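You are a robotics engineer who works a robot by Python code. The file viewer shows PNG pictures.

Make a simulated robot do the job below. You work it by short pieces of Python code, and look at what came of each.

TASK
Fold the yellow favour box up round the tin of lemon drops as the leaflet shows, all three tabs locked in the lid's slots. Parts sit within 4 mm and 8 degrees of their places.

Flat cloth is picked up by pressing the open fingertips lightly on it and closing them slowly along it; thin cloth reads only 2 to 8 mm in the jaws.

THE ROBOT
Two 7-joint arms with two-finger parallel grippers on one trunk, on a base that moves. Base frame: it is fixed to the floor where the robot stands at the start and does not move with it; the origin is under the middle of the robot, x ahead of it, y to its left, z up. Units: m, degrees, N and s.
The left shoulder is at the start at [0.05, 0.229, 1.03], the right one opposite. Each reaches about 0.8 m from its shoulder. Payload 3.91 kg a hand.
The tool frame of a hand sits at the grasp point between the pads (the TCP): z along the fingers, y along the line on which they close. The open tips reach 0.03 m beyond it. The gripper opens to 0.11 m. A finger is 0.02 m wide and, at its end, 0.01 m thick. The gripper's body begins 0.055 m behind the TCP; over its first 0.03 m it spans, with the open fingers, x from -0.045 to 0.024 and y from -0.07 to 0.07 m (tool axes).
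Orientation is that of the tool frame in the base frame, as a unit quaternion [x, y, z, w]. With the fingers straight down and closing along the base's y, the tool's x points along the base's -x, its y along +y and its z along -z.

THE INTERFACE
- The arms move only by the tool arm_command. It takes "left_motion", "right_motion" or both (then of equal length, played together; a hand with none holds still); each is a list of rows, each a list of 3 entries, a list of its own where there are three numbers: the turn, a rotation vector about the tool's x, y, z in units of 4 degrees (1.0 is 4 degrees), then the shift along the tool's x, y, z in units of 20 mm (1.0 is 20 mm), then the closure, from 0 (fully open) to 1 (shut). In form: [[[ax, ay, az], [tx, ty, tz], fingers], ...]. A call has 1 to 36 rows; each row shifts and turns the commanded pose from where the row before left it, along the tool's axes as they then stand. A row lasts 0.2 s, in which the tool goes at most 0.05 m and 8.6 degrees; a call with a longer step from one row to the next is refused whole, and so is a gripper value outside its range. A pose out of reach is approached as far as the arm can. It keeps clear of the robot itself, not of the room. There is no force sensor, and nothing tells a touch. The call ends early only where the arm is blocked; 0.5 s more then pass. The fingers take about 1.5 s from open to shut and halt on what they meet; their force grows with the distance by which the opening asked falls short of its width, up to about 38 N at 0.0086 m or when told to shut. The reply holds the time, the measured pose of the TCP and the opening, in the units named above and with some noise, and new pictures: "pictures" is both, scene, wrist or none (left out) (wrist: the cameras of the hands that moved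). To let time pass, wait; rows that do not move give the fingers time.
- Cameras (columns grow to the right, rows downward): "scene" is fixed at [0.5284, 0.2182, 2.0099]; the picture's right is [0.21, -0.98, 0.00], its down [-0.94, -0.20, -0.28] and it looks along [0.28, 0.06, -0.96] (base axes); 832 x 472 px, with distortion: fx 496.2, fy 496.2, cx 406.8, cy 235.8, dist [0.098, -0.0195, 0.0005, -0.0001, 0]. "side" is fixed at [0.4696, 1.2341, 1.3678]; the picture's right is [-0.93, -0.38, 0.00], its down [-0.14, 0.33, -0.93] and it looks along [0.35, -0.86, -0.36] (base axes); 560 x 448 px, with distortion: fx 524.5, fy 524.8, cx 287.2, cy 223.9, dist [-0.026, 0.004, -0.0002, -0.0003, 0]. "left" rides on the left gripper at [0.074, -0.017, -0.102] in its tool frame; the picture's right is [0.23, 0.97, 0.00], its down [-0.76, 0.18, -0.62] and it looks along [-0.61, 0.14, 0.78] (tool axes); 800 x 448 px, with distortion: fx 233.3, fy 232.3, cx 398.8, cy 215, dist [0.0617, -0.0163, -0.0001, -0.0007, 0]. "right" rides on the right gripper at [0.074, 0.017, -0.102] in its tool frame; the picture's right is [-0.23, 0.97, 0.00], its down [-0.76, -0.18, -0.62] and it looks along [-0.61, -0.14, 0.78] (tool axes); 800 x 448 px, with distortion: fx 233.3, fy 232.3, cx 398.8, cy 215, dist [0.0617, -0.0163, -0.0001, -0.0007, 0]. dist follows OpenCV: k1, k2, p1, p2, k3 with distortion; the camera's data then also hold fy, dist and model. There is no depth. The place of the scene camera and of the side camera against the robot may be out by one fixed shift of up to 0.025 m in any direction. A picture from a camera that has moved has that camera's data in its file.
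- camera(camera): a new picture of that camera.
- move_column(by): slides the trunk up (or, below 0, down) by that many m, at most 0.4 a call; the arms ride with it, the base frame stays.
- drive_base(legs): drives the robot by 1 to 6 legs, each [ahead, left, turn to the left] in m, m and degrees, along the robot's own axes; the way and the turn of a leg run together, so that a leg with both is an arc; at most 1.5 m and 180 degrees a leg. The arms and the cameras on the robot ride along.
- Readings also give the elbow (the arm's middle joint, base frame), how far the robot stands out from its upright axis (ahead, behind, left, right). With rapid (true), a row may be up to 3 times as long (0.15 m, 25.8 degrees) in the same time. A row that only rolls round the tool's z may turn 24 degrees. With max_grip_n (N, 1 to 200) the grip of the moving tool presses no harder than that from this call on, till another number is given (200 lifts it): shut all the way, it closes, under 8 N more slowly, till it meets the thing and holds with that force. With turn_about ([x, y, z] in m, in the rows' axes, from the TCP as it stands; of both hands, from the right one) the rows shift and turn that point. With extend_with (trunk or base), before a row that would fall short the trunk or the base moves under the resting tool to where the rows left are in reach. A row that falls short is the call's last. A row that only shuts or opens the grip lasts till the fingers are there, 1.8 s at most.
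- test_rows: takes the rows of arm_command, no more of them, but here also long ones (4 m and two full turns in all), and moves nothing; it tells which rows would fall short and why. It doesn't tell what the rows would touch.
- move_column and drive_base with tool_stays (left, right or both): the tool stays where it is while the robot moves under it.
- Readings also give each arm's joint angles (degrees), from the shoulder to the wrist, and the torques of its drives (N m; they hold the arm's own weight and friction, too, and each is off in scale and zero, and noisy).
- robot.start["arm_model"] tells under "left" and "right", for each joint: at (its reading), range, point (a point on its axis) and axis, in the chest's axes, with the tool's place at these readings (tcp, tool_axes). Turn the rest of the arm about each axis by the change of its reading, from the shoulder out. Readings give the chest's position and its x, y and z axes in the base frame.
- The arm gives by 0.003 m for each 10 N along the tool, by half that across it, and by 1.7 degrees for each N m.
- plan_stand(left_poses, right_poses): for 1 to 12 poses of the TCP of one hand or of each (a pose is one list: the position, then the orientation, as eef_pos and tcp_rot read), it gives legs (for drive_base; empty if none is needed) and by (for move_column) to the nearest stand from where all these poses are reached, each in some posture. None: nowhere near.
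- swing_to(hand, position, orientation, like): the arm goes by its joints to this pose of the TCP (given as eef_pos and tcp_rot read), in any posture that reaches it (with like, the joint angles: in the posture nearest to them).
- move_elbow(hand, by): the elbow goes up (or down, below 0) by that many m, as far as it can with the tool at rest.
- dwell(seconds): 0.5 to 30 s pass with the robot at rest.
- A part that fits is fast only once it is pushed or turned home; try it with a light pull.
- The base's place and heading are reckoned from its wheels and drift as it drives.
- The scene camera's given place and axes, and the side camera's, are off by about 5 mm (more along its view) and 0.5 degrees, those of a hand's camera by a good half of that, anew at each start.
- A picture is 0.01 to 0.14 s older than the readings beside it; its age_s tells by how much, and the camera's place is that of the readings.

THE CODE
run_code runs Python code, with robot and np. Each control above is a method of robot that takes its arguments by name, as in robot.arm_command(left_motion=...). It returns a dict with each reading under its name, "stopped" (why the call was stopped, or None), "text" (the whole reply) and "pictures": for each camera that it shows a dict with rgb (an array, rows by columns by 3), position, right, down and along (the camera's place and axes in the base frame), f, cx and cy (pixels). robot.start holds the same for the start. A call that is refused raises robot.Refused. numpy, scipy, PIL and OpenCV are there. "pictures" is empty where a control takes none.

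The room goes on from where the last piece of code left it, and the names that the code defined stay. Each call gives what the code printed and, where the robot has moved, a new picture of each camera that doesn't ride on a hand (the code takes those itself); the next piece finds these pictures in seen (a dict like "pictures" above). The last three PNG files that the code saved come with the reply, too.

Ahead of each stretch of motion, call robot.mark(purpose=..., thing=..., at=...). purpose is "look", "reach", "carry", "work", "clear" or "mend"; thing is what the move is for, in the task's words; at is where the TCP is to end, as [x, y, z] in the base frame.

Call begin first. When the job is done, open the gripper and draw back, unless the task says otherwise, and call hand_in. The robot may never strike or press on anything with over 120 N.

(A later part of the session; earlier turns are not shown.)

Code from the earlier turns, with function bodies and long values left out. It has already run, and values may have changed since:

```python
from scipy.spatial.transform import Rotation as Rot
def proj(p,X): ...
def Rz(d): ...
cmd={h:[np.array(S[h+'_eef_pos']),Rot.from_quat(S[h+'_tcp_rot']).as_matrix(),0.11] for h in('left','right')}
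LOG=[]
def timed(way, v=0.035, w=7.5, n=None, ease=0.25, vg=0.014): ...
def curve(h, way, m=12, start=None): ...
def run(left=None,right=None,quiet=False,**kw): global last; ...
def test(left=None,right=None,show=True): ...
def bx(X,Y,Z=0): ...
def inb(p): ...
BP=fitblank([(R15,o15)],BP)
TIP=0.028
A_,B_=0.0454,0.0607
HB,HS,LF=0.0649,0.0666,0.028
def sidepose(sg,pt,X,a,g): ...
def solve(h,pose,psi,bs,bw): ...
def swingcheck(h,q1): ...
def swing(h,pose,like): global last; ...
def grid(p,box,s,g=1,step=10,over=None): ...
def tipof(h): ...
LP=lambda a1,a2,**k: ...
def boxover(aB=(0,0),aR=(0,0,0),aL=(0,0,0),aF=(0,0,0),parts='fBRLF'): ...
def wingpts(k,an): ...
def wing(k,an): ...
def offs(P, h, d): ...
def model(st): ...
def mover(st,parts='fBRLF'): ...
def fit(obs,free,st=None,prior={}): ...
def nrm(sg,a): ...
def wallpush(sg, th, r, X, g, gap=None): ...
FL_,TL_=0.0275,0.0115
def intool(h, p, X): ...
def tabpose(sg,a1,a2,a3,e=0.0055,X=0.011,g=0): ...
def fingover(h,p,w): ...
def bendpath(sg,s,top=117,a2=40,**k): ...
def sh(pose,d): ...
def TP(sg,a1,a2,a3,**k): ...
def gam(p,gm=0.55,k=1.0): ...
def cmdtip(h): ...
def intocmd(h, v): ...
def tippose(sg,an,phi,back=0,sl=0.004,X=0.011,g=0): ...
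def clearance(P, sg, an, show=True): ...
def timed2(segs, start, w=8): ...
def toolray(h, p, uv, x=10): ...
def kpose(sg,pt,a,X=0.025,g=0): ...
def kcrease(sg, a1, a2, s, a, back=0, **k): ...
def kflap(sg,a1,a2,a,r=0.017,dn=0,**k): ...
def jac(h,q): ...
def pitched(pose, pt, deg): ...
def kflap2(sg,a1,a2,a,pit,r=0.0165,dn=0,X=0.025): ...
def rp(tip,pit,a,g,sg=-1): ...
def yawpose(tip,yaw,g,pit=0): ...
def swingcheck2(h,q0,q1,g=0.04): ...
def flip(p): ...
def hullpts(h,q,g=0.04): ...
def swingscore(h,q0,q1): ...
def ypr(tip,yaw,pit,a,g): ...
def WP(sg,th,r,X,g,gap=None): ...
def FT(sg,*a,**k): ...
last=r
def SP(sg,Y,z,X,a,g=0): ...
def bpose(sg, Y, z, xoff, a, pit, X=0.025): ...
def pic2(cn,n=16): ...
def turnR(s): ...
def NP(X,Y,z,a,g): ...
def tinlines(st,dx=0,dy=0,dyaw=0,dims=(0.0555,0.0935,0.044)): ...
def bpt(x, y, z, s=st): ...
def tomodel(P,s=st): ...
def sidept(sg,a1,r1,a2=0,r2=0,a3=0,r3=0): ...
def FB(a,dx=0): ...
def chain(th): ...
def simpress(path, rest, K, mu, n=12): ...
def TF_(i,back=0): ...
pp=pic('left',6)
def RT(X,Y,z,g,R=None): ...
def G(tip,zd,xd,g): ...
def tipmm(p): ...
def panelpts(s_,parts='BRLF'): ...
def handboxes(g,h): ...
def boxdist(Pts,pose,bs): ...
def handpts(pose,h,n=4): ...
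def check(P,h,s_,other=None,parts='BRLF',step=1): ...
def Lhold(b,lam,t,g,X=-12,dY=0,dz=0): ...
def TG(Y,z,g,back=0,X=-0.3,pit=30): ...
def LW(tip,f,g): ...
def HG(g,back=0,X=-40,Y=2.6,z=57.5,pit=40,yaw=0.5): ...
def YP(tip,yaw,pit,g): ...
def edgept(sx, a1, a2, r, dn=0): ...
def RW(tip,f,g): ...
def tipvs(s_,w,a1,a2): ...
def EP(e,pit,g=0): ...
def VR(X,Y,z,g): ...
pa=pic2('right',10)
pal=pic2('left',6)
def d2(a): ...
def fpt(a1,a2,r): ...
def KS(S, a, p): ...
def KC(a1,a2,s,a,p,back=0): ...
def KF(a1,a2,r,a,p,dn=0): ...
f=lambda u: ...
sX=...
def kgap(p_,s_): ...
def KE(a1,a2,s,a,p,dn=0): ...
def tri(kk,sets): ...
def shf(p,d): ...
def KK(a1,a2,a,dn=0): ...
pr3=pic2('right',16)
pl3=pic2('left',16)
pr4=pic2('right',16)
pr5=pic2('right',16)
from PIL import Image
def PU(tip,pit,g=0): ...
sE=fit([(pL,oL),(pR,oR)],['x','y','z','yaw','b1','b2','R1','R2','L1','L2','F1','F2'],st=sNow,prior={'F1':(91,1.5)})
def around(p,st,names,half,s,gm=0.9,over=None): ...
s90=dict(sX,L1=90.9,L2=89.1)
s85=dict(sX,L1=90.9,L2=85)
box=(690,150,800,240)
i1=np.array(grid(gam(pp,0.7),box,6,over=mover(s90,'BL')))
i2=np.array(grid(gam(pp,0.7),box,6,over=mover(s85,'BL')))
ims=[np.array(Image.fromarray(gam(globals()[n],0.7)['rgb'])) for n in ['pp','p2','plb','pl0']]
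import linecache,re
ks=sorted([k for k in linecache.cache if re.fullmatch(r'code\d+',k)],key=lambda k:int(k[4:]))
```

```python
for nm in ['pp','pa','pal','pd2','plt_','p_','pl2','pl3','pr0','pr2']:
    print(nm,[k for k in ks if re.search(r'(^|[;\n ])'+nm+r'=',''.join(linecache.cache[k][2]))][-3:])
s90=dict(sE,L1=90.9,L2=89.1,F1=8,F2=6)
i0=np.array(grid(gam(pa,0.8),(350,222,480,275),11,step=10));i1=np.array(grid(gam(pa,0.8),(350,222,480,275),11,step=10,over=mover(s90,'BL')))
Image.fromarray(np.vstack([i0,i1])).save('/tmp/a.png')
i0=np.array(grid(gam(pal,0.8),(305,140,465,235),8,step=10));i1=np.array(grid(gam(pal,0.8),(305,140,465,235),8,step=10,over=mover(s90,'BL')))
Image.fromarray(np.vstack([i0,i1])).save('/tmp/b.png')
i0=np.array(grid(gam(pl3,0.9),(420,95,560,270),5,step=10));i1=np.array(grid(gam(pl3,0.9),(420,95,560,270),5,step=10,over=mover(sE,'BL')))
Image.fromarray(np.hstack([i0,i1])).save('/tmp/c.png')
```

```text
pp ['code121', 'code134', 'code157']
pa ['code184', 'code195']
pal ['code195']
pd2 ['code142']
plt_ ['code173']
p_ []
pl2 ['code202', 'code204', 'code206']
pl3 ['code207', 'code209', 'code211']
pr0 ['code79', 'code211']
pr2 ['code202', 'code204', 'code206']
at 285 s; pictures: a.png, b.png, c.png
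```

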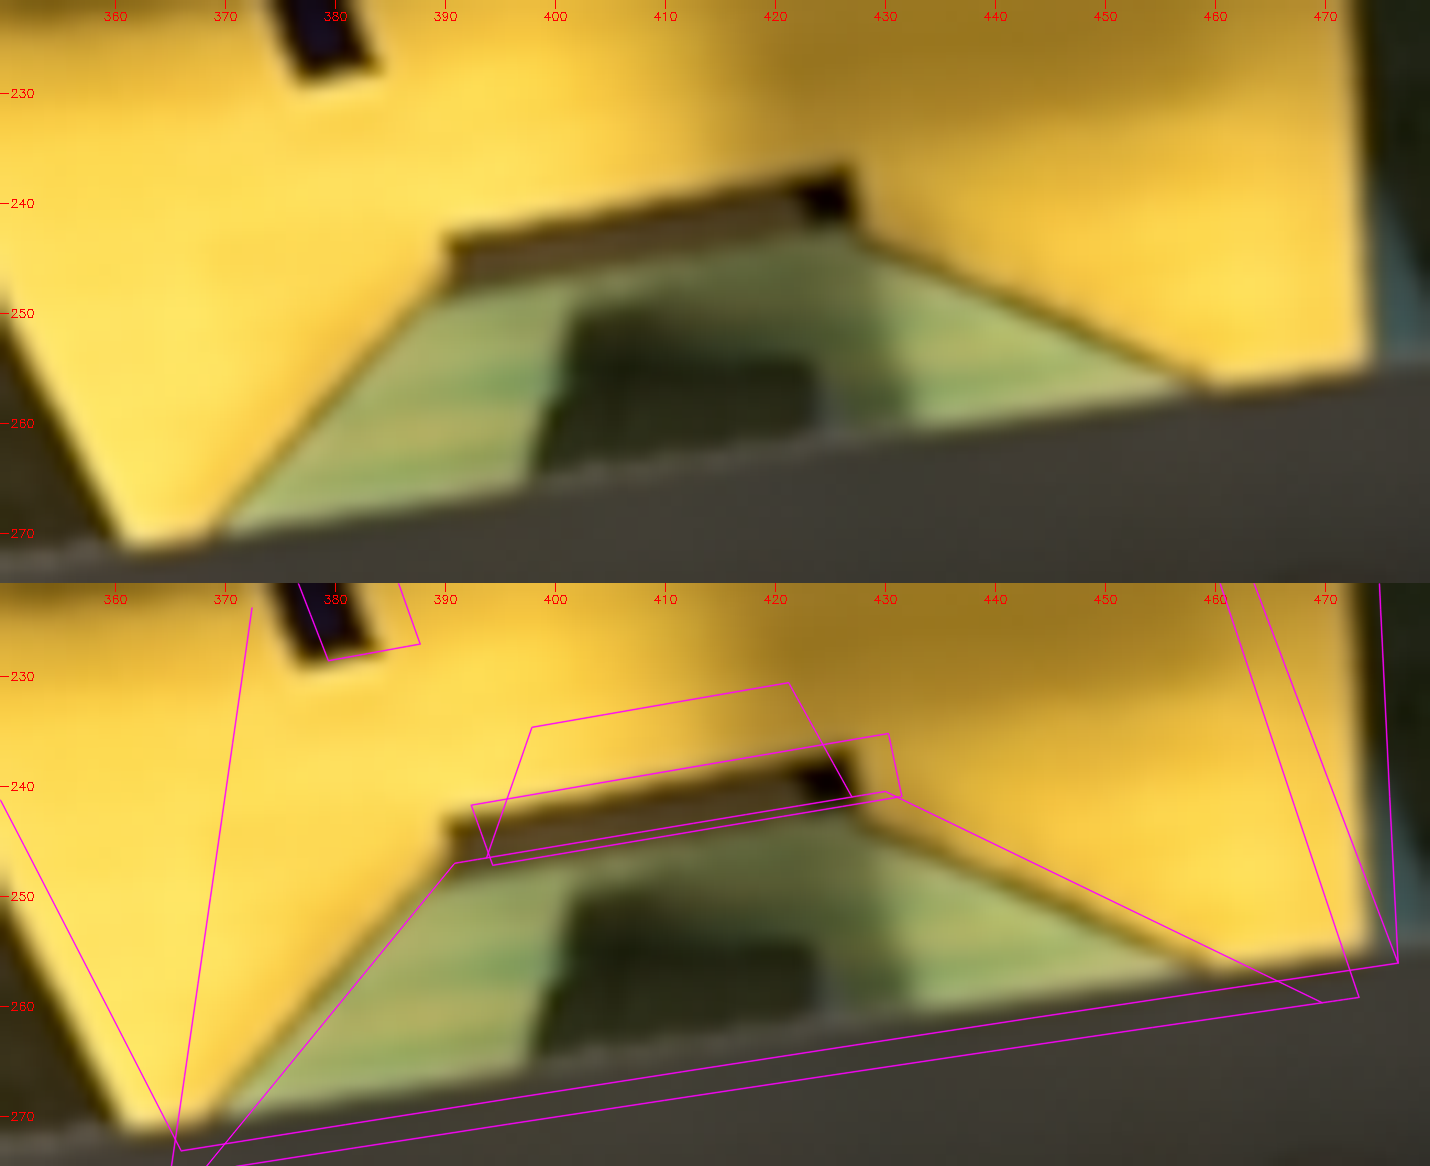

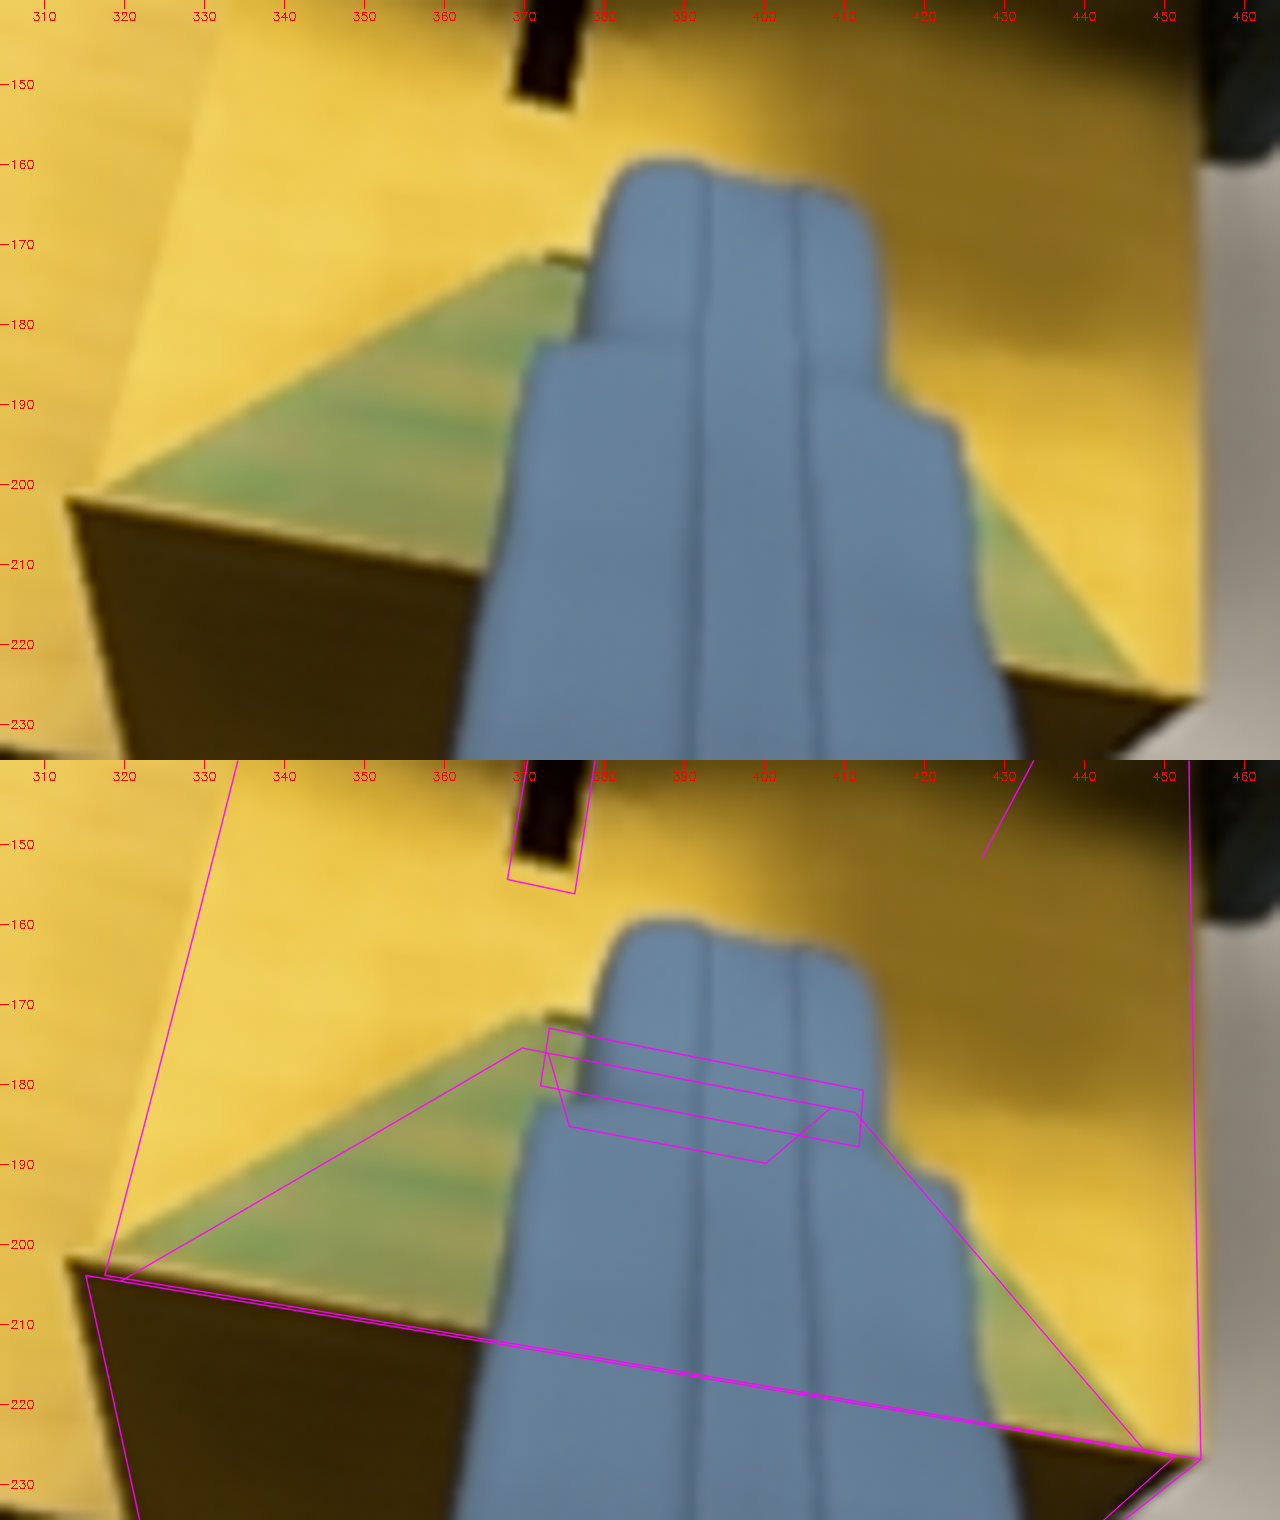

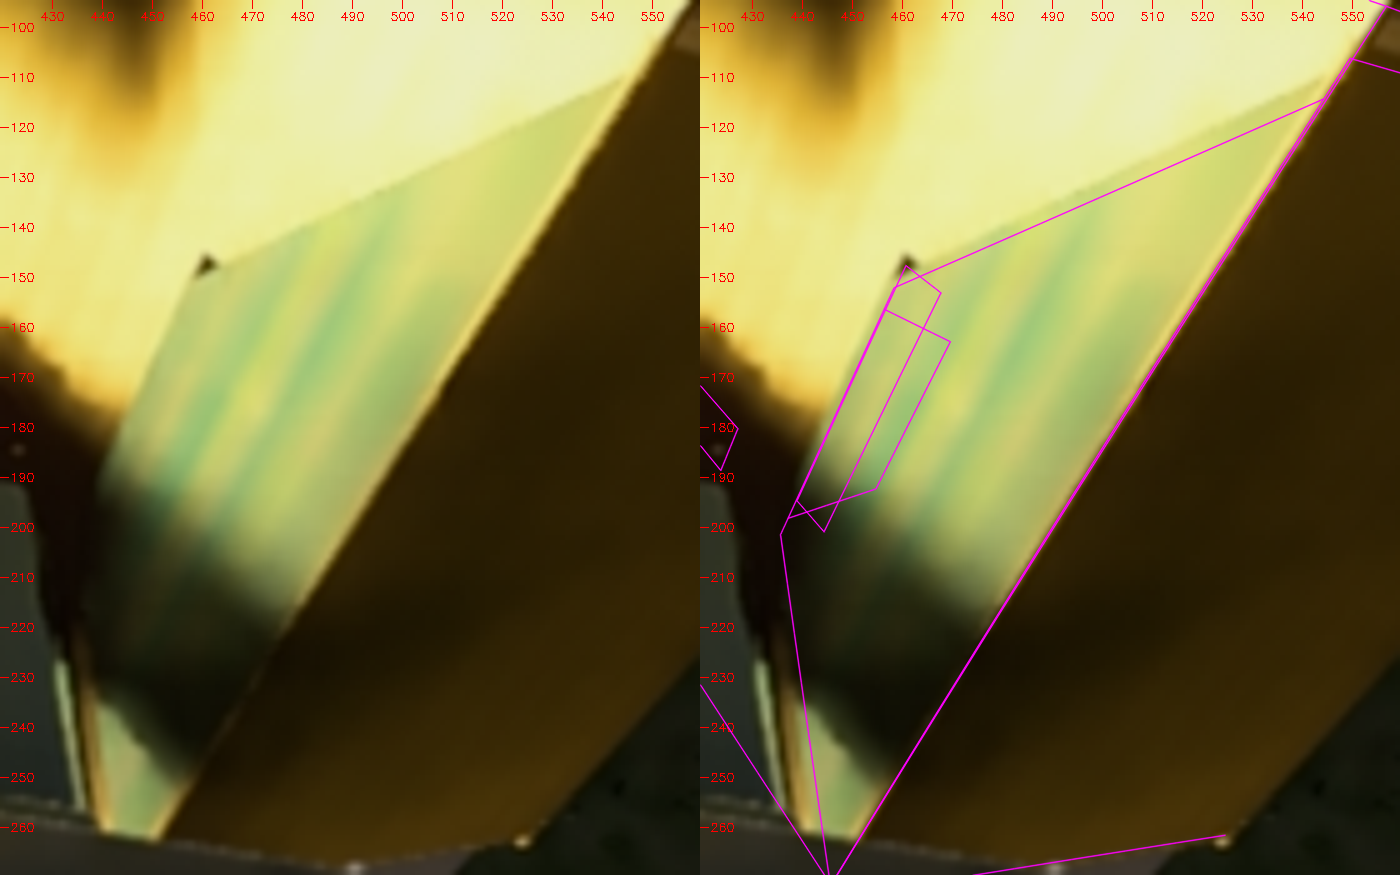

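```python
def rowinfo(r,h):
    p=np.array(r[h+'_eef_pos']);R=Rot.from_quat(r[h+'_tcp_rot']).as_matrix()
    return (inb(p+TIP*R[:,2])*1000).round(1),R
for i,r in enumerate(LOG):
    for h in('left','right'):
        t,R=rowinfo(r,h)
        if 62<t[2]<88 and abs(t[0])<62 and abs(t[1])<62 and r[h+'_grip_width']<0.02:
            print(i,r['t'],h[0],t.tolist(),'zpit',round(np.degrees(-np.arcsin(R[2,2]))),r[h+'_joint torques'])
```

```text
24 64.3 l [-22.4, 34.8, 81.3] zpit 0 [13.38, 0.11, 6.99, -1.59, 0.82, 0.75, 0.11]
25 65.9 l [-20.3, 34.9, 63.6] zpit 0 [13.54, 0.78, 5.91, -1.4, 0.59, 0.46, 0.07]
26 69.5 l [-20.2, 35.1, 63.7] zpit 0 [13.58, -0.17, 6.34, -1.11, 0.65, 0.52, 0.07]
27 71.9 l [-18.0, 35.0, 63.2] zpit 0 [12.3, -1.06, 5.15, -1.24, 0.2, 0.21, -0.05]
28 75.6 l [-18.0, 34.8, 63.2] zpit 0 [12.51, -0.8, 5.15, -1.2, 0.17, 0.24, -0.05]
29 77.8 l [-18.1, 34.7, 63.2] zpit 0 [12.22, -0.34, 5.1, -1.22, 0.21, 0.2, -0.05]
30 80.6 l [-17.9, 34.6, 63.3] zpit 0 [12.49, -0.14, 5.14, -1.05, 0.17, 0.2, -0.08]
31 83.9 l [-17.9, 34.3, 63.9] zpit 0 [12.91, 0.6, 5.16, -1.35, 0.23, 0.12, -0.1]
32 86.6 l [-17.5, 34.6, 63.8] zpit 0 [12.23, 0.42, 4.8, -1.03, 0.21, 0.12, -0.13]
33 89.0 l [-17.6, 34.5, 63.7] zpit 0 [12.28, 0.34, 4.72, -1.27, 0.13, 0.19, -0.08]
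34 92.9 l [-17.6, 34.5, 63.7] zpit 0 [12.25, 0.17, 4.74, -1.41, 0.15, 0.13, -0.07]
35 95.1 l [-17.6, 34.5, 63.7] zpit 0 [12.41, -0.11, 4.82, -1.87, 0.12, 0.19, -0.06]
36 97.2 l [-17.6, 34.5, 63.7] zpit 0 [12.14, 0.06, 4.69, -1.65, 0.14, 0.15, -0.1]
37 99.9 l [-17.5, 34.6, 63.7] zpit 0 [12.32, 0.06, 4.53, -1.47, 0.13, 0.09, -0.12]
38 103.7 l [-17.6, 34.5, 63.7] zpit 0 [12.43, 0.45, 4.62, -1.43, 0.08, 0.15, -0.12]
39 106.4 l [-17.5, 34.6, 63.7] zpit 0 [11.95, -0.22, 4.72, -1.38, 0.11, 0.15, -0.12]
40 115.7 l [-17.5, 34.7, 63.7] zpit 0 [12.55, 0.1, 4.68, -1.38, 0.11, 0.14, -0.07]
41 118.9 l [-17.5, 34.7, 63.7] zpit 0 [12.17, 0.11, 4.52, -1.69, 0.11, 0.14, -0.1]
42 121.4 l [-17.5, 34.7, 63.7] zpit 0 [12.33, -0.14, 4.69, -1.39, 0.11, 0.06, -0.11]
43 123.9 l [-17.5, 34.8, 63.7] zpit 0 [12.19, -0.16, 4.82, -1.5, 0.08, 0.17, -0.12]
44 125.2 l [-17.6, 34.7, 63.7] zpit 0 [12.15, 0.24, 4.58, -1.14, 0.1, 0.17, -0.11]
45 126.4 l [-17.7, 34.8, 63.7] zpit 0 [12.17, -0.48, 5.03, -1.2, 0.14, 0.37, -0.09]
46 128.0 l [-17.5, 34.0, 63.8] zpit 0 [12.54, -0.01, 5.05, -1.29, 0.12, 0.23, -0.09]
47 130.2 l [-17.4, 34.1, 63.8] zpit 0 [12.28, -0.65, 4.65, -1.19, 0.13, 0.15, -0.04]
48 131.1 l [-17.4, 34.0, 63.8] zpit 0 [12.07, -0.67, 5.07, -1.12, 0.14, 0.35, -0.1]
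48 131.1 r [9.7, -61.9, 78.4] zpit 6 [8.47, -0.97, 2.88, 1.21, 0.35, 0.25, 0.05]
49 132.2 l [-17.4, 34.1, 63.7] zpit 0 [12.21, -0.42, 4.89, -1.48, 0.12, 0.14, -0.13]
49 132.2 r [10.7, -61.3, 81.8] zpit 5 [13.0, -0.31, 5.32, 0.63, -0.61, -0.66, 0.04]
50 138.0 l [-17.3, 34.0, 63.7] zpit 0 [12.7, 0.16, 4.69, -1.03, 0.09, 0.0, -0.1]
51 140.4 l [-17.2, 33.9, 63.6] zpit 0 [12.29, 0.23, 4.79, -1.22, 0.16, 0.03, -0.17]
61 171.9 l [11.0, 48.2, 84.7] zpit 4 [11.57, -0.24, 5.64, -0.16, -0.69, -0.04, 0.03]
62 172.8 l [9.1, 49.5, 83.9] zpit 4 [10.64, 0.41, 5.52, -0.91, -0.53, -0.32, 0.0]
63 175.0 l [11.2, 26.8, 85.6] zpit 4 [11.57, 0.94, 6.06, -0.76, -0.74, -0.4, 0.04]
64 176.8 l [10.0, 26.5, 76.2] zpit 4 [8.01, 1.52, 3.04, 0.17, 1.01, 0.35, 0.03]
84 246.5 r [58.9, 3.2, 76.5] zpit 74 [16.48, 0.32, 4.61, 1.12, -0.1, 0.05, 0.01]
85 247.9 r [52.2, 3.9, 77.1] zpit 75 [15.71, -0.1, 4.52, 0.89, -0.06, 0.02, 0.01]
86 249.6 r [46.3, 4.7, 71.9] zpit 77 [14.53, -0.29, 3.84, 1.42, 0.28, -0.09, 0.03]
87 250.4 r [45.4, 4.3, 74.3] zpit 76 [16.64, 0.08, 4.92, 0.84, -0.06, 0.01, 0.03]
93 261.3 l [-48.4, 5.0, 84.1] zpit 25 [10.23, 2.43, 4.77, -2.36, -0.72, 0.38, 0.04]
94 262.9 l [-41.8, 4.5, 83.4] zpit 25 [11.21, 2.8, 5.1, -2.44, -0.68, 0.42, 0.03]
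95 263.9 l [-40.5, 5.6, 80.0] zpit 26 [10.06, 2.38, 4.91, -2.34, -0.75, 0.42, 0.08]
96 265.1 l [-41.0, 5.4, 77.7] zpit 27 [8.6, 2.24, 3.99, -1.95, -0.14, 0.03, 0.03]
97 266.0 l [-41.2, 6.0, 79.9] zpit 26 [11.38, 3.2, 5.75, -2.79, -0.68, 0.36, 0.0]
98 266.5 l [-41.0, 6.1, 80.1] zpit 26 [10.53, 3.19, 5.19, -2.46, -0.77, 0.46, 0.02]
99 269.6 r [7.9, -55.2, 82.1] zpit 90 [15.84, -0.09, 4.89, 1.32, 0.06, -0.02, 0.03]
101 275.1 l [-3.0, 44.7, 83.8] zpit 21 [10.59, -0.64, 6.22, -0.64, -0.86, -0.21, 0.14]
102 277.0 l [-2.9, 25.3, 87.2] zpit 21 [10.48, 2.35, 4.49, -1.69, -0.63, 0.19, 0.1]
103 278.1 l [-3.0, 29.6, 85.8] zpit 22 [10.98, 2.0, 5.06, -1.41, -0.42, 0.23, 0.0]
104 279.7 l [-2.6, 24.1, 79.0] zpit 22 [11.45, 1.37, 4.95, -2.03, -0.45, 0.36, -0.01]
105 280.8 l [-2.5, 22.4, 75.8] zpit 22 [10.3, 1.55, 3.88, -1.21, 0.08, 0.34, 0.04]
106 282.3 l [-2.8, 24.1, 81.0] zpit 22 [11.83, 1.61, 5.44, -2.47, -0.73, 0.38, 0.01]
at 285 s; pictures: none, as the robot has not moved
```

```python
from scipy.optimize import brentq
pL=pic2('left',24)
im=np.asarray(pL['rgb'],float);lin=(im/255)**2.2
D=model(sE);Dm={k:inb(v)*1000 for k,v in D.items()}
def scan(r,x0,x1,f):
    v=f(lin[r,x0:x1+1]);a,b=v[0],v[-1];w=np.clip((v-b)/(a-b),0,1);return x0-0.5+w.sum()
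lum=lambda c:c@[.3,.6,.1]
def zline(A,B,uv):
    # height of the level line over A-B that passes the pixel
    def f(z):
        P=[bx(*(np.r_[(A+(B-A)*t)[:2],z]/1000)) for t in np.linspace(-0.5,1.5,41)];q=proj(pL,P);o=np.argsort(q[:,1])
        return np.interp(uv[1],q[o,1],q[o,0])-uv[0]
    return brentq(f,55,80)
np.set_printoptions(linewidth=220)
for r in (95,105,115,128,138,142,150,160,175):
    x0=246 if r<130 else 256 if r<170 else 266
    print(r,x0,lum(im[r,x0:x0+32]).round().astype(int).tolist())
grid(gam(pL,1.0),(244,76,294,176),12,step=5).save('/tmp/a.png')
```

```text
95 246 [89, 87, 84, 83, 126, 204, 217, 192, 103, 63, 58, 91, 194, 232, 235, 234, 235, 235, 235, 235, 236, 235, 235, 235, 236, 236, 236, 237, 237, 234, 226, 220]
105 246 [92, 90, 87, 85, 80, 93, 166, 214, 217, 158, 92, 64, 77, 154, 220, 235, 236, 235, 235, 235, 236, 235, 236, 236, 236, 236, 235, 224, 217, 209, 212, 218]
115 246 [100, 98, 95, 93, 92, 89, 88, 118, 183, 217, 195, 128, 68, 63, 119, 204, 234, 235, 235, 235, 235, 236, 235, 235, 230, 215, 210, 210, 216, 213, 203, 206]
128 246 [243, 243, 243, 243, 243, 243, 243, 243, 243, 242, 236, 203, 130, 81, 133, 166, 205, 221, 223, 229, 231, 230, 233, 233, 222, 210, 209, 209, 206, 211, 215, 206]
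138 256 [243, 236, 209, 221, 215, 147, 76, 63, 67, 67, 58, 49, 99, 179, 228, 227, 214, 210, 208, 205, 213, 220, 212, 204, 213, 217, 207, 201, 206, 207, 129, 59]
142 256 [243, 240, 226, 221, 217, 211, 197, 137, 71, 43, 44, 43, 38, 41, 99, 180, 218, 215, 214, 204, 205, 219, 216, 205, 213, 219, 214, 207, 205, 195, 128, 64]
150 256 [231, 236, 239, 240, 237, 222, 210, 208, 213, 212, 172, 104, 56, 47, 45, 44, 96, 188, 220, 217, 204, 207, 216, 211, 206, 215, 219, 211, 208, 210, 176, 96]
160 256 [178, 173, 171, 172, 191, 198, 196, 205, 214, 215, 214, 211, 206, 206, 184, 97, 64, 142, 195, 203, 206, 198, 206, 216, 209, 208, 213, 213, 208, 208, 207, 155]
175 266 [216, 216, 216, 215, 215, 216, 212, 211, 214, 210, 151, 169, 205, 213, 220, 219, 213, 215, 218, 213, 208, 205, 173, 105, 56, 52, 53, 53, 52, 52, 52, 51]
at 285 s; pictures: a.png
```

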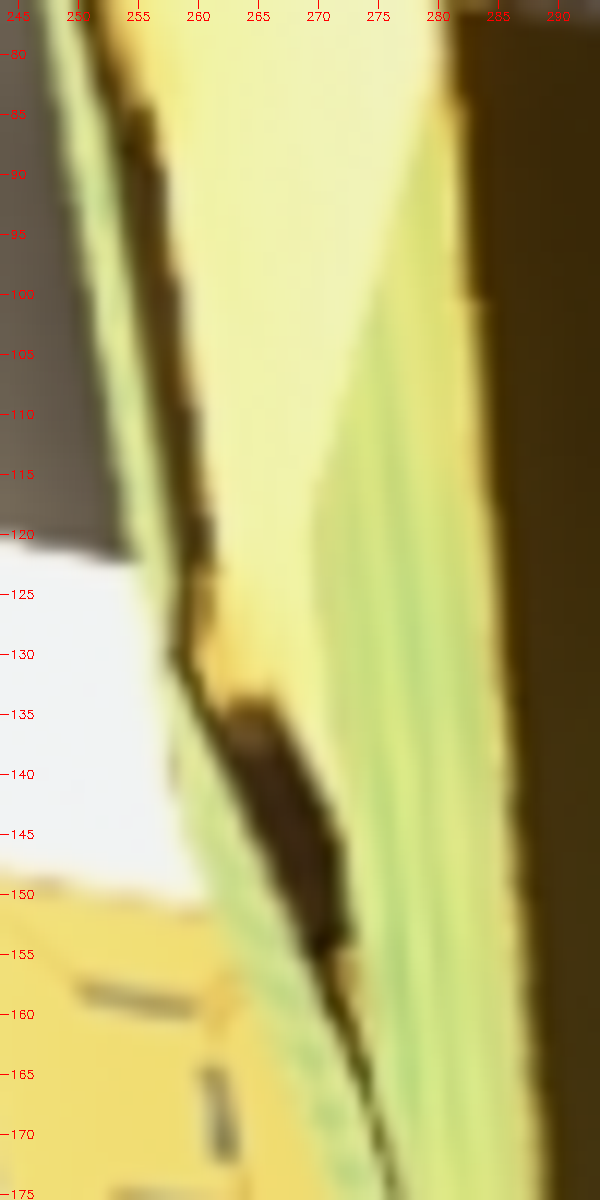

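```python
E={'R root':('Rr-','Rr+',[(250.2,95),(251.8,105),(253.5,115)]),'R free':('Rf-','Rf+',[(253.7,95),(255.2,105),(256.8,115)]),'R slot in':('Si0r','Si1r',[(257.6,95),(259,105),(260.3,115)]),
'F root':('Fr-','Fr+',[(260.9,150),(263.5,160)]),'F free':('Ff-','Ff+',[(261,138),(263,142),(266.5,150),(270.5,160)]),'F slot in':('Sf0r','Sf0l',[(268.5,138)]),
'L free':('Lf-','Lf+',[(270,128),(271.6,138),(272.3,150),(273,160)]),'L root':('Lr-','Lr+',[(286,138),(286.6,150),(287.2,160),(288.4,175)]),'lid back':('Btr','Btl',[(242.7,22),(283.8,65)])}
for k,(a,b,pts) in E.items(): print(k,[round(zline(Dm[a],Dm[b],uv),2) for uv in pts],'model',Dm[a].round(1))
```

```text
R root [66.41, 66.42, 66.35] model [ 58.5 -35.   65.9]
R free [66.95, 66.97, 66.91] model [30.6 -8.9 66.3]
R slot in [65.0, 65.03, 65.11] model [26.2 -9.9 64.3]
F root [65.94, 67.12] model [52.8 50.2 65.9]
F free [68.59, 68.46, 68.53, 68.81] model [26.7 22.3 67.3]
F slot in [65.13] model [11.1 17.4 64.4]
L free [68.57, 68.36, 68.73, 68.98] model [-34.7  -9.9  67.9]
L root [66.13, 66.29, 66.36, 66.32] model [-61.7 -36.9  65.9]
lid back [64.0, 64.42] model [ 56.8 -40.6  64.2]
at 285 s; pictures: none, as the robot has not moved
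```

```python
ims=[np.array(grid(gam(p_,0.8),(255,170,305,230),9,step=5)) for p_ in(pr3,pr4,pr5)]
ims2=[np.array(grid(gam(p_,0.8),(255,170,305,230),9,step=5,over=mover(dict(sE,F2=a),'BF'))) for p_,a in((pr3,83),(pr4,89),(pr5,85))]
Image.fromarray(np.vstack([np.hstack(ims),np.hstack(ims2)])).save('/tmp/a.png')
def edgepos(p,r,x0,x1):
    v=lum(np.asarray(p['rgb'],float)[r,x0:x1+1]);return v.round().astype(int).tolist()
for r in(190,196,202):
    for nm in('pr3','pr4','pr5'): print(r,nm,edgepos(globals()[nm],r,266,292))
for i in(84,85,86,87,93,94,95,96,97,102,103,104,105,106):
    r=LOG[i];h='right' if i<90 else 'left';q=np.array(r[h+'_joint angles']);J=jac(h,q)
    ref=np.mean([LOG[j][h+'_joint torques'] for j in ((84,85,87) if i<90 else (94,95,97) if i<100 else (106,))],0)
    d=np.array(r[h+'_joint torques'])-ref;Wt=np.array([.3,.3,.5,.5,4,4,6]);R=Rot.from_quat(r[h+'_tcp_rot']).as_matrix()
    Jt=J[:3]+np.cross(J[3:].T,[0,0,0.026]).T
    w=np.linalg.lstsq(np.vstack([Jt.T*Wt[:,None],0.05*np.eye(3)]),np.r_[-d*Wt,0,0,0],rcond=None)[0]
    print(i,h,'F on hand, box frame',(Rz(-BP[3]-180)@R@w).round(1))
```

```text
190 pr3 [67, 125, 166, 179, 182, 186, 191, 193, 195, 196, 198, 199, 200, 201, 201, 202, 203, 204, 204, 204, 204, 204, 204, 205, 206, 206, 206]
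190 pr4 [44, 68, 111, 146, 164, 176, 182, 184, 187, 190, 193, 194, 196, 197, 198, 198, 199, 200, 200, 201, 201, 202, 202, 203, 203, 203, 204]
190 pr5 [50, 93, 145, 169, 178, 183, 187, 190, 193, 195, 196, 198, 198, 197, 198, 198, 199, 199, 199, 200, 200, 201, 201, 202, 202, 202, 203]
196 pr3 [28, 36, 45, 44, 60, 108, 154, 175, 180, 185, 190, 193, 196, 197, 198, 198, 199, 199, 199, 199, 200, 200, 201, 202, 202, 202, 202]
196 pr4 [147, 109, 54, 32, 40, 62, 101, 137, 161, 174, 180, 184, 186, 188, 189, 191, 192, 193, 194, 195, 196, 198, 199, 200, 200, 200, 200]
196 pr5 [111, 54, 35, 43, 50, 81, 130, 162, 174, 181, 186, 190, 193, 194, 194, 195, 196, 196, 196, 196, 197, 199, 200, 200, 200, 200, 200]
202 pr3 [159, 154, 125, 74, 33, 28, 35, 36, 51, 96, 140, 163, 171, 175, 178, 181, 184, 187, 191, 194, 197, 199, 200, 202, 202, 202, 202]
202 pr4 [149, 150, 151, 153, 148, 120, 73, 41, 52, 73, 93, 113, 131, 148, 162, 169, 174, 180, 185, 189, 192, 195, 197, 199, 200, 200, 199]
202 pr5 [151, 152, 154, 150, 123, 74, 40, 43, 52, 78, 120, 150, 162, 167, 171, 174, 179, 183, 187, 191, 194, 197, 199, 201, 202, 202, 201]
84 right F on hand, box frame [-0.1  0.  -0.1]
85 right F on hand, box frame [-0.1 -0.   0.8]
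86 right F on hand, box frame [ 0.9 -0.6  3. ]
87 right F on hand, box frame [ 0.3  0.  -0.7]
93 left F on hand, box frame [-0.7  0.1  0.4]
94 left F on hand, box frame [ 0.1 -0.1  0. ]
95 left F on hand, box frame [-0.5  0.   0.1]
96 left F on hand, box frame [-1.   0.2  4. ]
97 left F on hand, box frame [ 0.4  0.1 -0.1]
102 left F on hand, box frame [-0.8  0.6  1.3]
103 left F on hand, box frame [ 1.6 -0.1  1.1]
104 left F on hand, box frame [ 0.9 -0.5  1. ]
105 left F on hand, box frame [ 1.9 -1.6  3. ]
106 left F on hand, box frame [0. 0. 0.]
at 285 s; pictures: a.png
```

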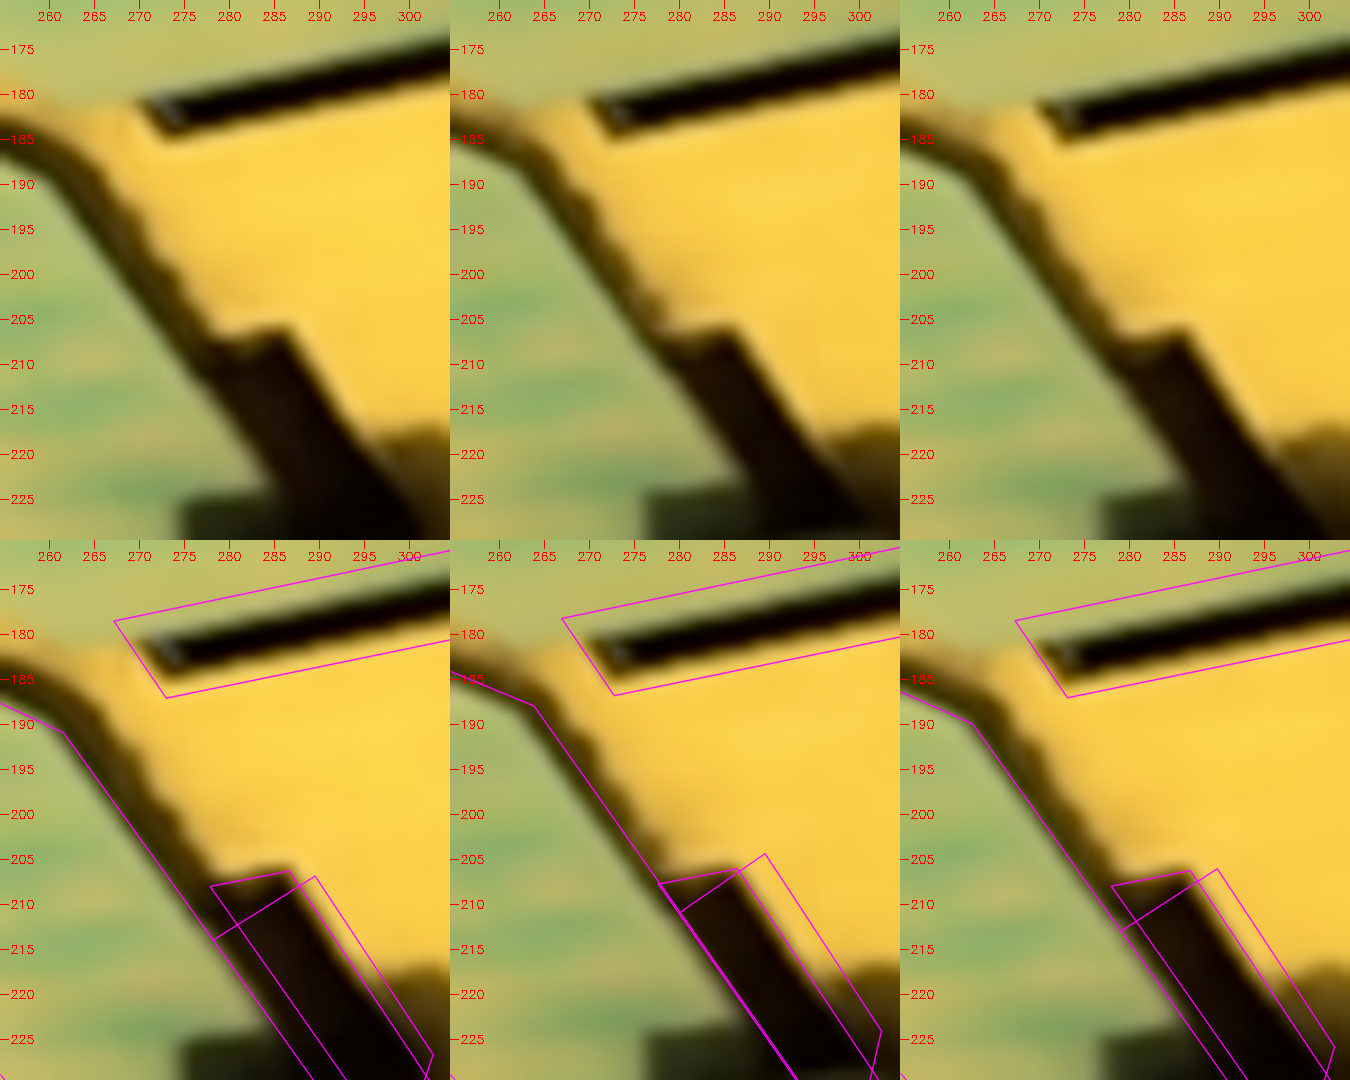

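```python
YAW=0.9
sNow=dict(sE)
W1=EP([-24,-55,140],82,0.05);W2=EP([-39,-2,100],78,0.0);W3=EP([-40.3,4.5,74],77,0)
PR=timed(curve('right',[W1,W2,W3]),v=0.02,vg=0.0135)
print(len(PR),[(tipmm(p).round().astype(int).tolist(),round(p[2]*1000)) for p in PR])
check(PR,'right',sNow,other=[tuple(cmd['left'])])
PF=[EP([-40.3,4.5,65.9],77,0),EP([-6,29.3,74],77,0),EP([-6,29.3,65.9],77,0)]
check(PF,'right',sNow,other=[tuple(cmd['left'])])
r=test(right=PR+PF)
```

```text
12 [([-1, -112, 169], 107), ([-3, -104, 166], 99), ([-6, -90, 161], 86), ([-9, -77, 155], 73), ([-12, -64, 148], 59), ([-16, -50, 140], 46), ([-21, -33, 131], 32), ([-25, -17, 121], 19), ([-29, -5, 109], 5), ([-31, 2, 93], 0), ([-31, 4, 82], 0), ([-31, 5, 78], 0)]
right 105/186/t171/o121 102/181/t168/o116 96/174/t162/o110 90/167/t156/o104 81/159/t149/o98 72/150/t141/o92 62/141/t132/o85 51/131/t121/o79 39/119/t109/o69 24/103/t94/o54 12/92/t82/o43 8/88/t78/o40
right 0/80/t70/o33 8/82/t78/o65 1/74/t70/o61
every row is in reach
at 285 s; pictures: scene, side
```

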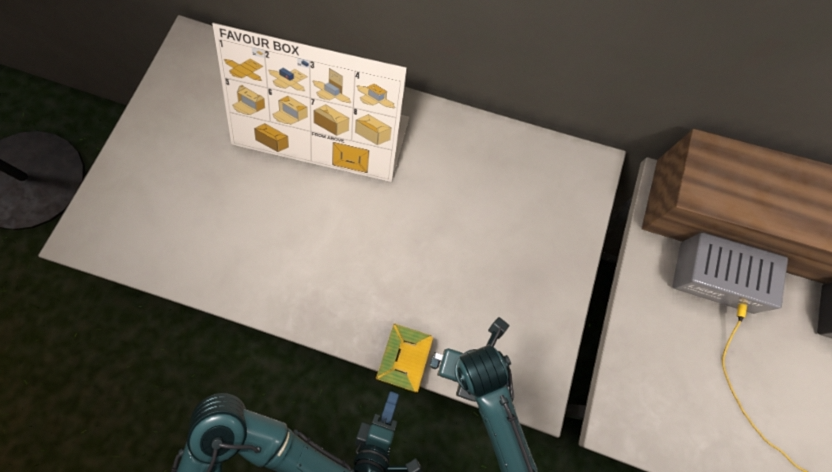

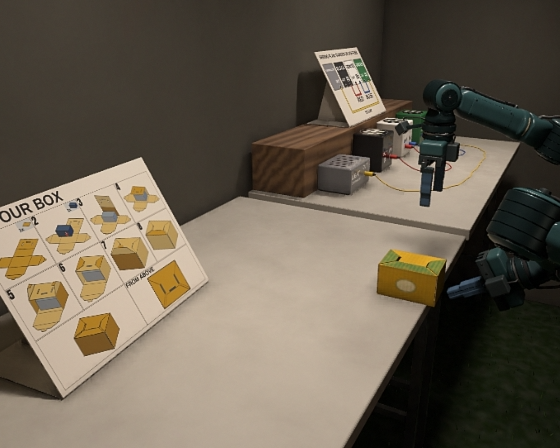

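```python
robot.mark(purpose='reach',thing='left tab of the favour box, to press it home',at=[float(v) for v in PR[-1][0]])
run(right=PR)
rH=last
print(rowinfo(last,'right')[0],cmdtip('right'))
pLh=pic2('left',16);pRh=pic2('right',16)
def fingerlines(h,r=None):
    r=r or last;p=np.array(r[h+'_eef_pos']);R=Rot.from_quat(r[h+'_tcp_rot']).as_matrix()
    c=[p+R@np.array([x,y,30])/1000 for x,y in((-10,-9.5),(10,-9.5),(10,9.5),(-10,9.5),(-10,-9.5))]
    return [c]+[[q,q-R[:,2]*0.025] for q in c[:4]]
i1=np.array(grid(gam(pLh,0.9),(205,70,305,190),7));i2=np.array(grid(gam(pLh,0.9),(205,70,305,190),7,over=fingerlines('right')+mover(sE,'L')))
Image.fromarray(np.hstack([i1,i2])).save('/tmp/a.png')
grid(gam(pRh,0.9),(300,60,500,240),6,over=mover(sE,'BLF')).save('/tmp/b.png')
```

```text
t 288.3 rows 12 chest [0.0535, 0.3329, 1.0282]
right p [0.5661 0.2447 0.9586] dev mm [0.2 0.6 1.4] deg [0.2 0.1 0.2] grip 0.0 
   q [105.1, 17.2, -90.0, 83.3, 92.2, -90.5, -115.0] tq [14.04, 1.19, 5.54, 0.12, -0.23, 0.15, 0.04] elb [0.3607, 0.0015, 1.1064]
[-31.    5.3  79.3] [-31.0373   4.6455  77.8834]
at 288 s; pictures: scene, side, a.png, b.png
```

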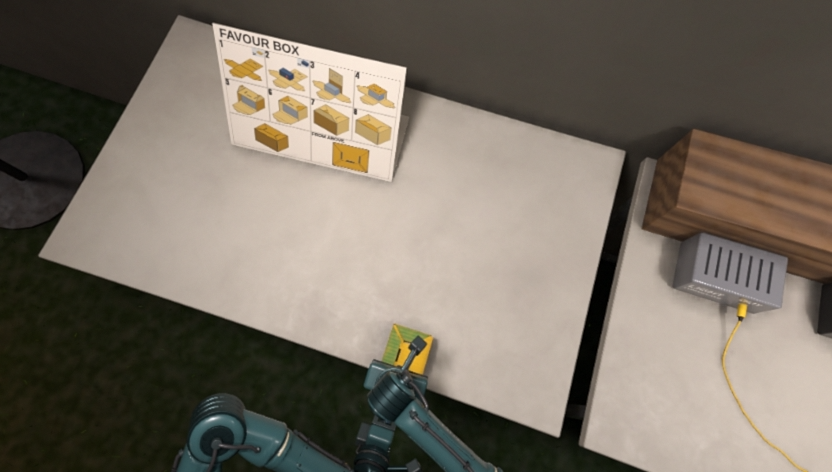

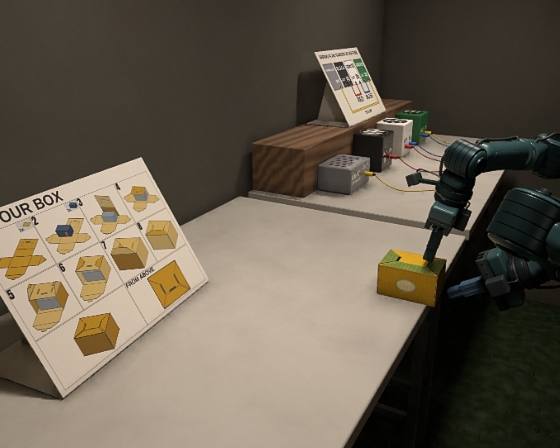

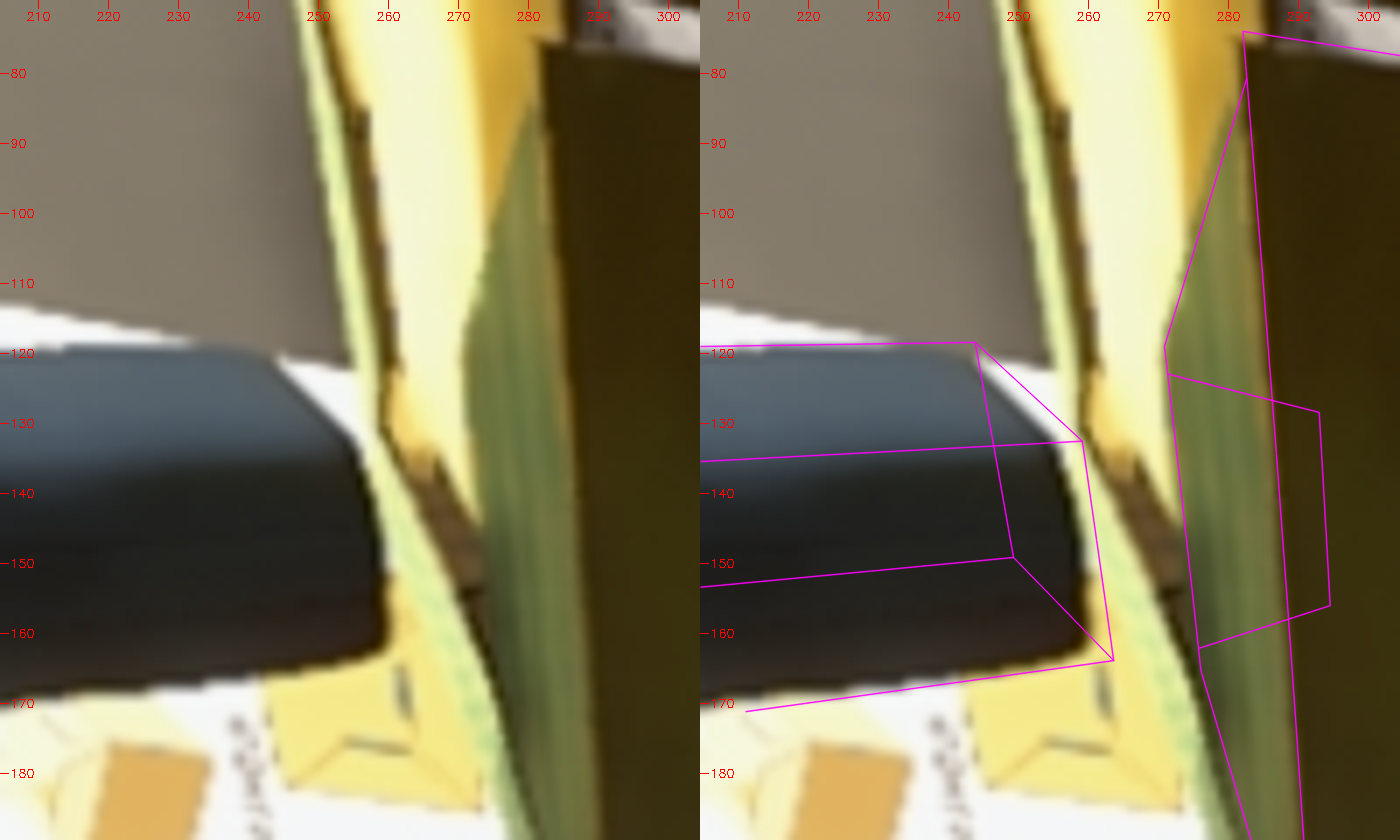

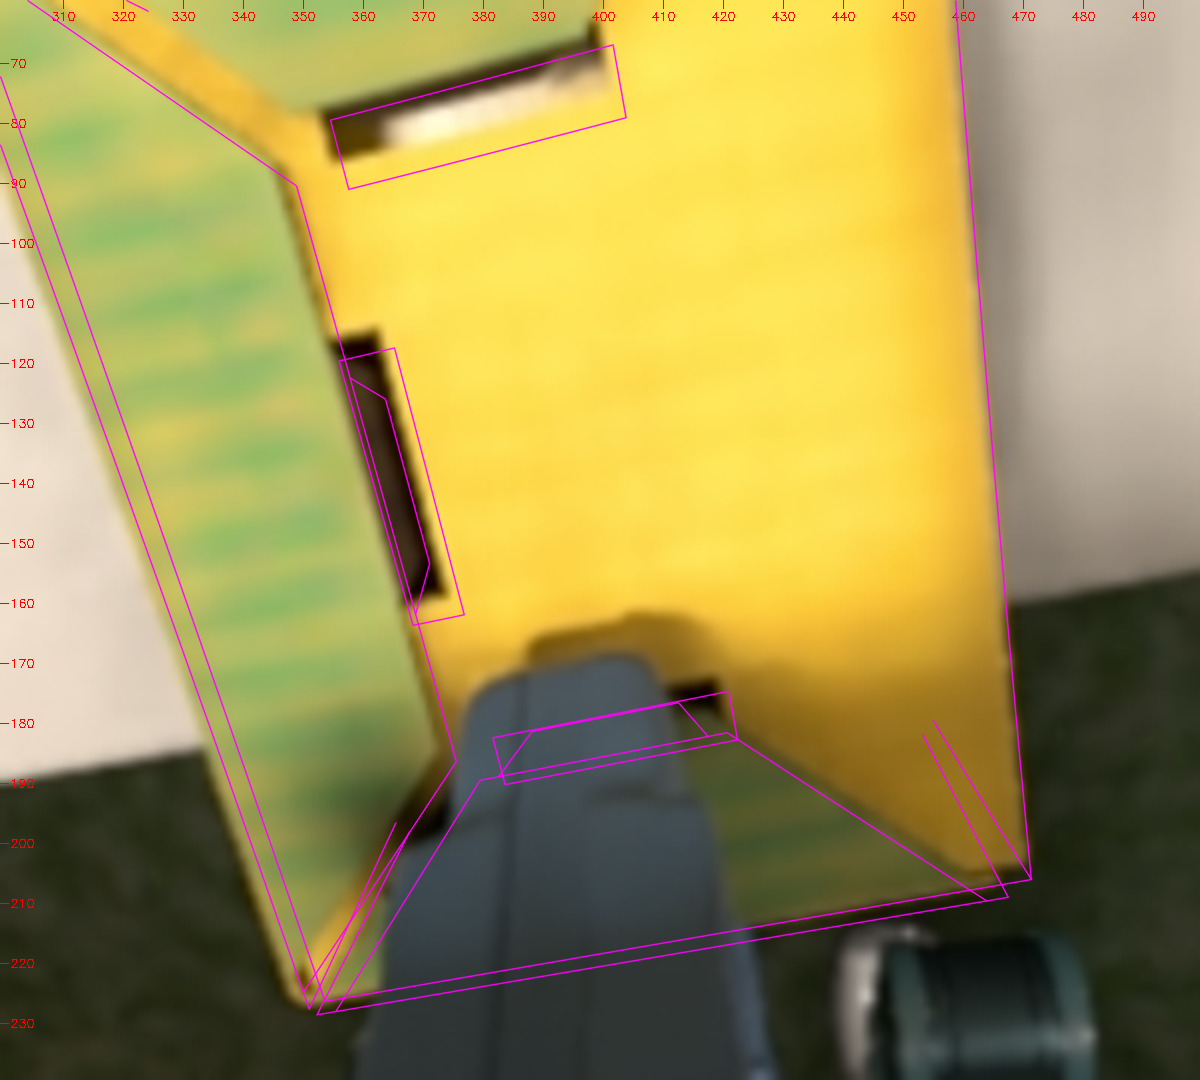

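```python
def force(h,r,ref):
    q=np.array(r[h+'_joint angles']);J=jac(h,q);d=np.array(r[h+'_joint torques'])-np.array(ref[h+'_joint torques'])
    Wt=np.array([.5,.5,.8,.8,4,4,6]);R=Rot.from_quat(r[h+'_tcp_rot']).as_matrix();Jt=J[:3]+np.cross(J[3:].T,[0,0,0.026]).T
    w=np.linalg.lstsq(np.vstack([Jt.T*Wt[:,None],0.05*np.eye(3)]),np.r_[-d*Wt,0,0,0],rcond=None)[0]
    return (Rz(-BP[3]-180)@R@w).round(1)
P=timed2([([EP([-40.3,4.5,70],77,0)],0.004),([EP([-40.3,4.5,66],77,0)],0.0018)],tuple(cmd['right']))
robot.mark(purpose='work',thing='left tab of the favour box, pressed home',at=[float(v) for v in P[-1][0]])
run(right=P)
print(rowinfo(last,'right')[0],cmdtip('right'),'F',force('right',last,rH))
pL1=pic2('left',16);pR1=pic2('right',16)
Image.fromarray(np.hstack([np.array(grid(gam(p_,0.9),(230,70,300,190),9)) for p_ in(pLh,pL1)])).save('/tmp/a.png')
for r in(95,105,112):
    for p_ in(pLh,pL1): print(r,edgepos(p_,r,248,288))
```

```text
t 289.5 rows 5 chest [0.0534, 0.3329, 1.0283]
right p [0.5647 0.2436 0.9513] dev mm [-1.2 -0.5  2.1] deg [0.2 0.  0.2] grip 0.0 
   q [104.4, 17.5, -90.3, 84.1, 91.5, -89.9, -114.5] tq [12.99, 0.74, 5.02, 0.06, -0.13, 0.14, 0.04] elb [0.362, -0.0042, 1.1039]
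[-32.2   4.1  72. ] [-31.0373   4.6455  69.8834] F [-0.  -0.2  1.9]
95 [90, 87, 104, 165, 225, 217, 167, 87, 71, 72, 120, 210, 239, 241, 241, 241, 241, 241, 241, 241, 240, 239, 240, 239, 236, 218, 179, 163, 154, 130, 121, 114, 109, 111, 117, 76, 40, 33, 33, 33, 32]
95 [88, 87, 133, 217, 230, 205, 111, 68, 63, 95, 199, 236, 240, 239, 239, 239, 239, 239, 239, 239, 237, 237, 237, 237, 231, 205, 160, 144, 124, 110, 105, 99, 98, 107, 77, 41, 32, 32, 32, 32, 31]
105 [92, 91, 88, 81, 109, 203, 223, 215, 130, 77, 68, 88, 168, 234, 242, 242, 241, 241, 241, 240, 240, 239, 239, 239, 239, 230, 171, 121, 107, 112, 118, 116, 112, 110, 110, 96, 58, 35, 34, 34, 34]
105 [91, 89, 83, 98, 174, 222, 225, 173, 103, 71, 84, 161, 226, 240, 240, 239, 239, 239, 239, 239, 238, 237, 237, 235, 225, 176, 117, 101, 105, 109, 111, 107, 103, 103, 105, 79, 47, 33, 33, 33, 32]
112 [96, 95, 93, 89, 88, 121, 193, 225, 208, 137, 75, 70, 118, 195, 238, 242, 241, 241, 241, 240, 240, 240, 240, 235, 203, 165, 128, 114, 107, 106, 110, 113, 110, 107, 108, 112, 94, 56, 34, 33, 34]
112 [94, 92, 90, 85, 94, 160, 214, 225, 177, 108, 68, 72, 142, 227, 241, 240, 239, 239, 239, 238, 238, 238, 238, 220, 151, 117, 111, 105, 100, 103, 109, 110, 107, 107, 113, 96, 56, 33, 32, 33, 33]
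at 290 s; pictures: scene, side, a.png
```

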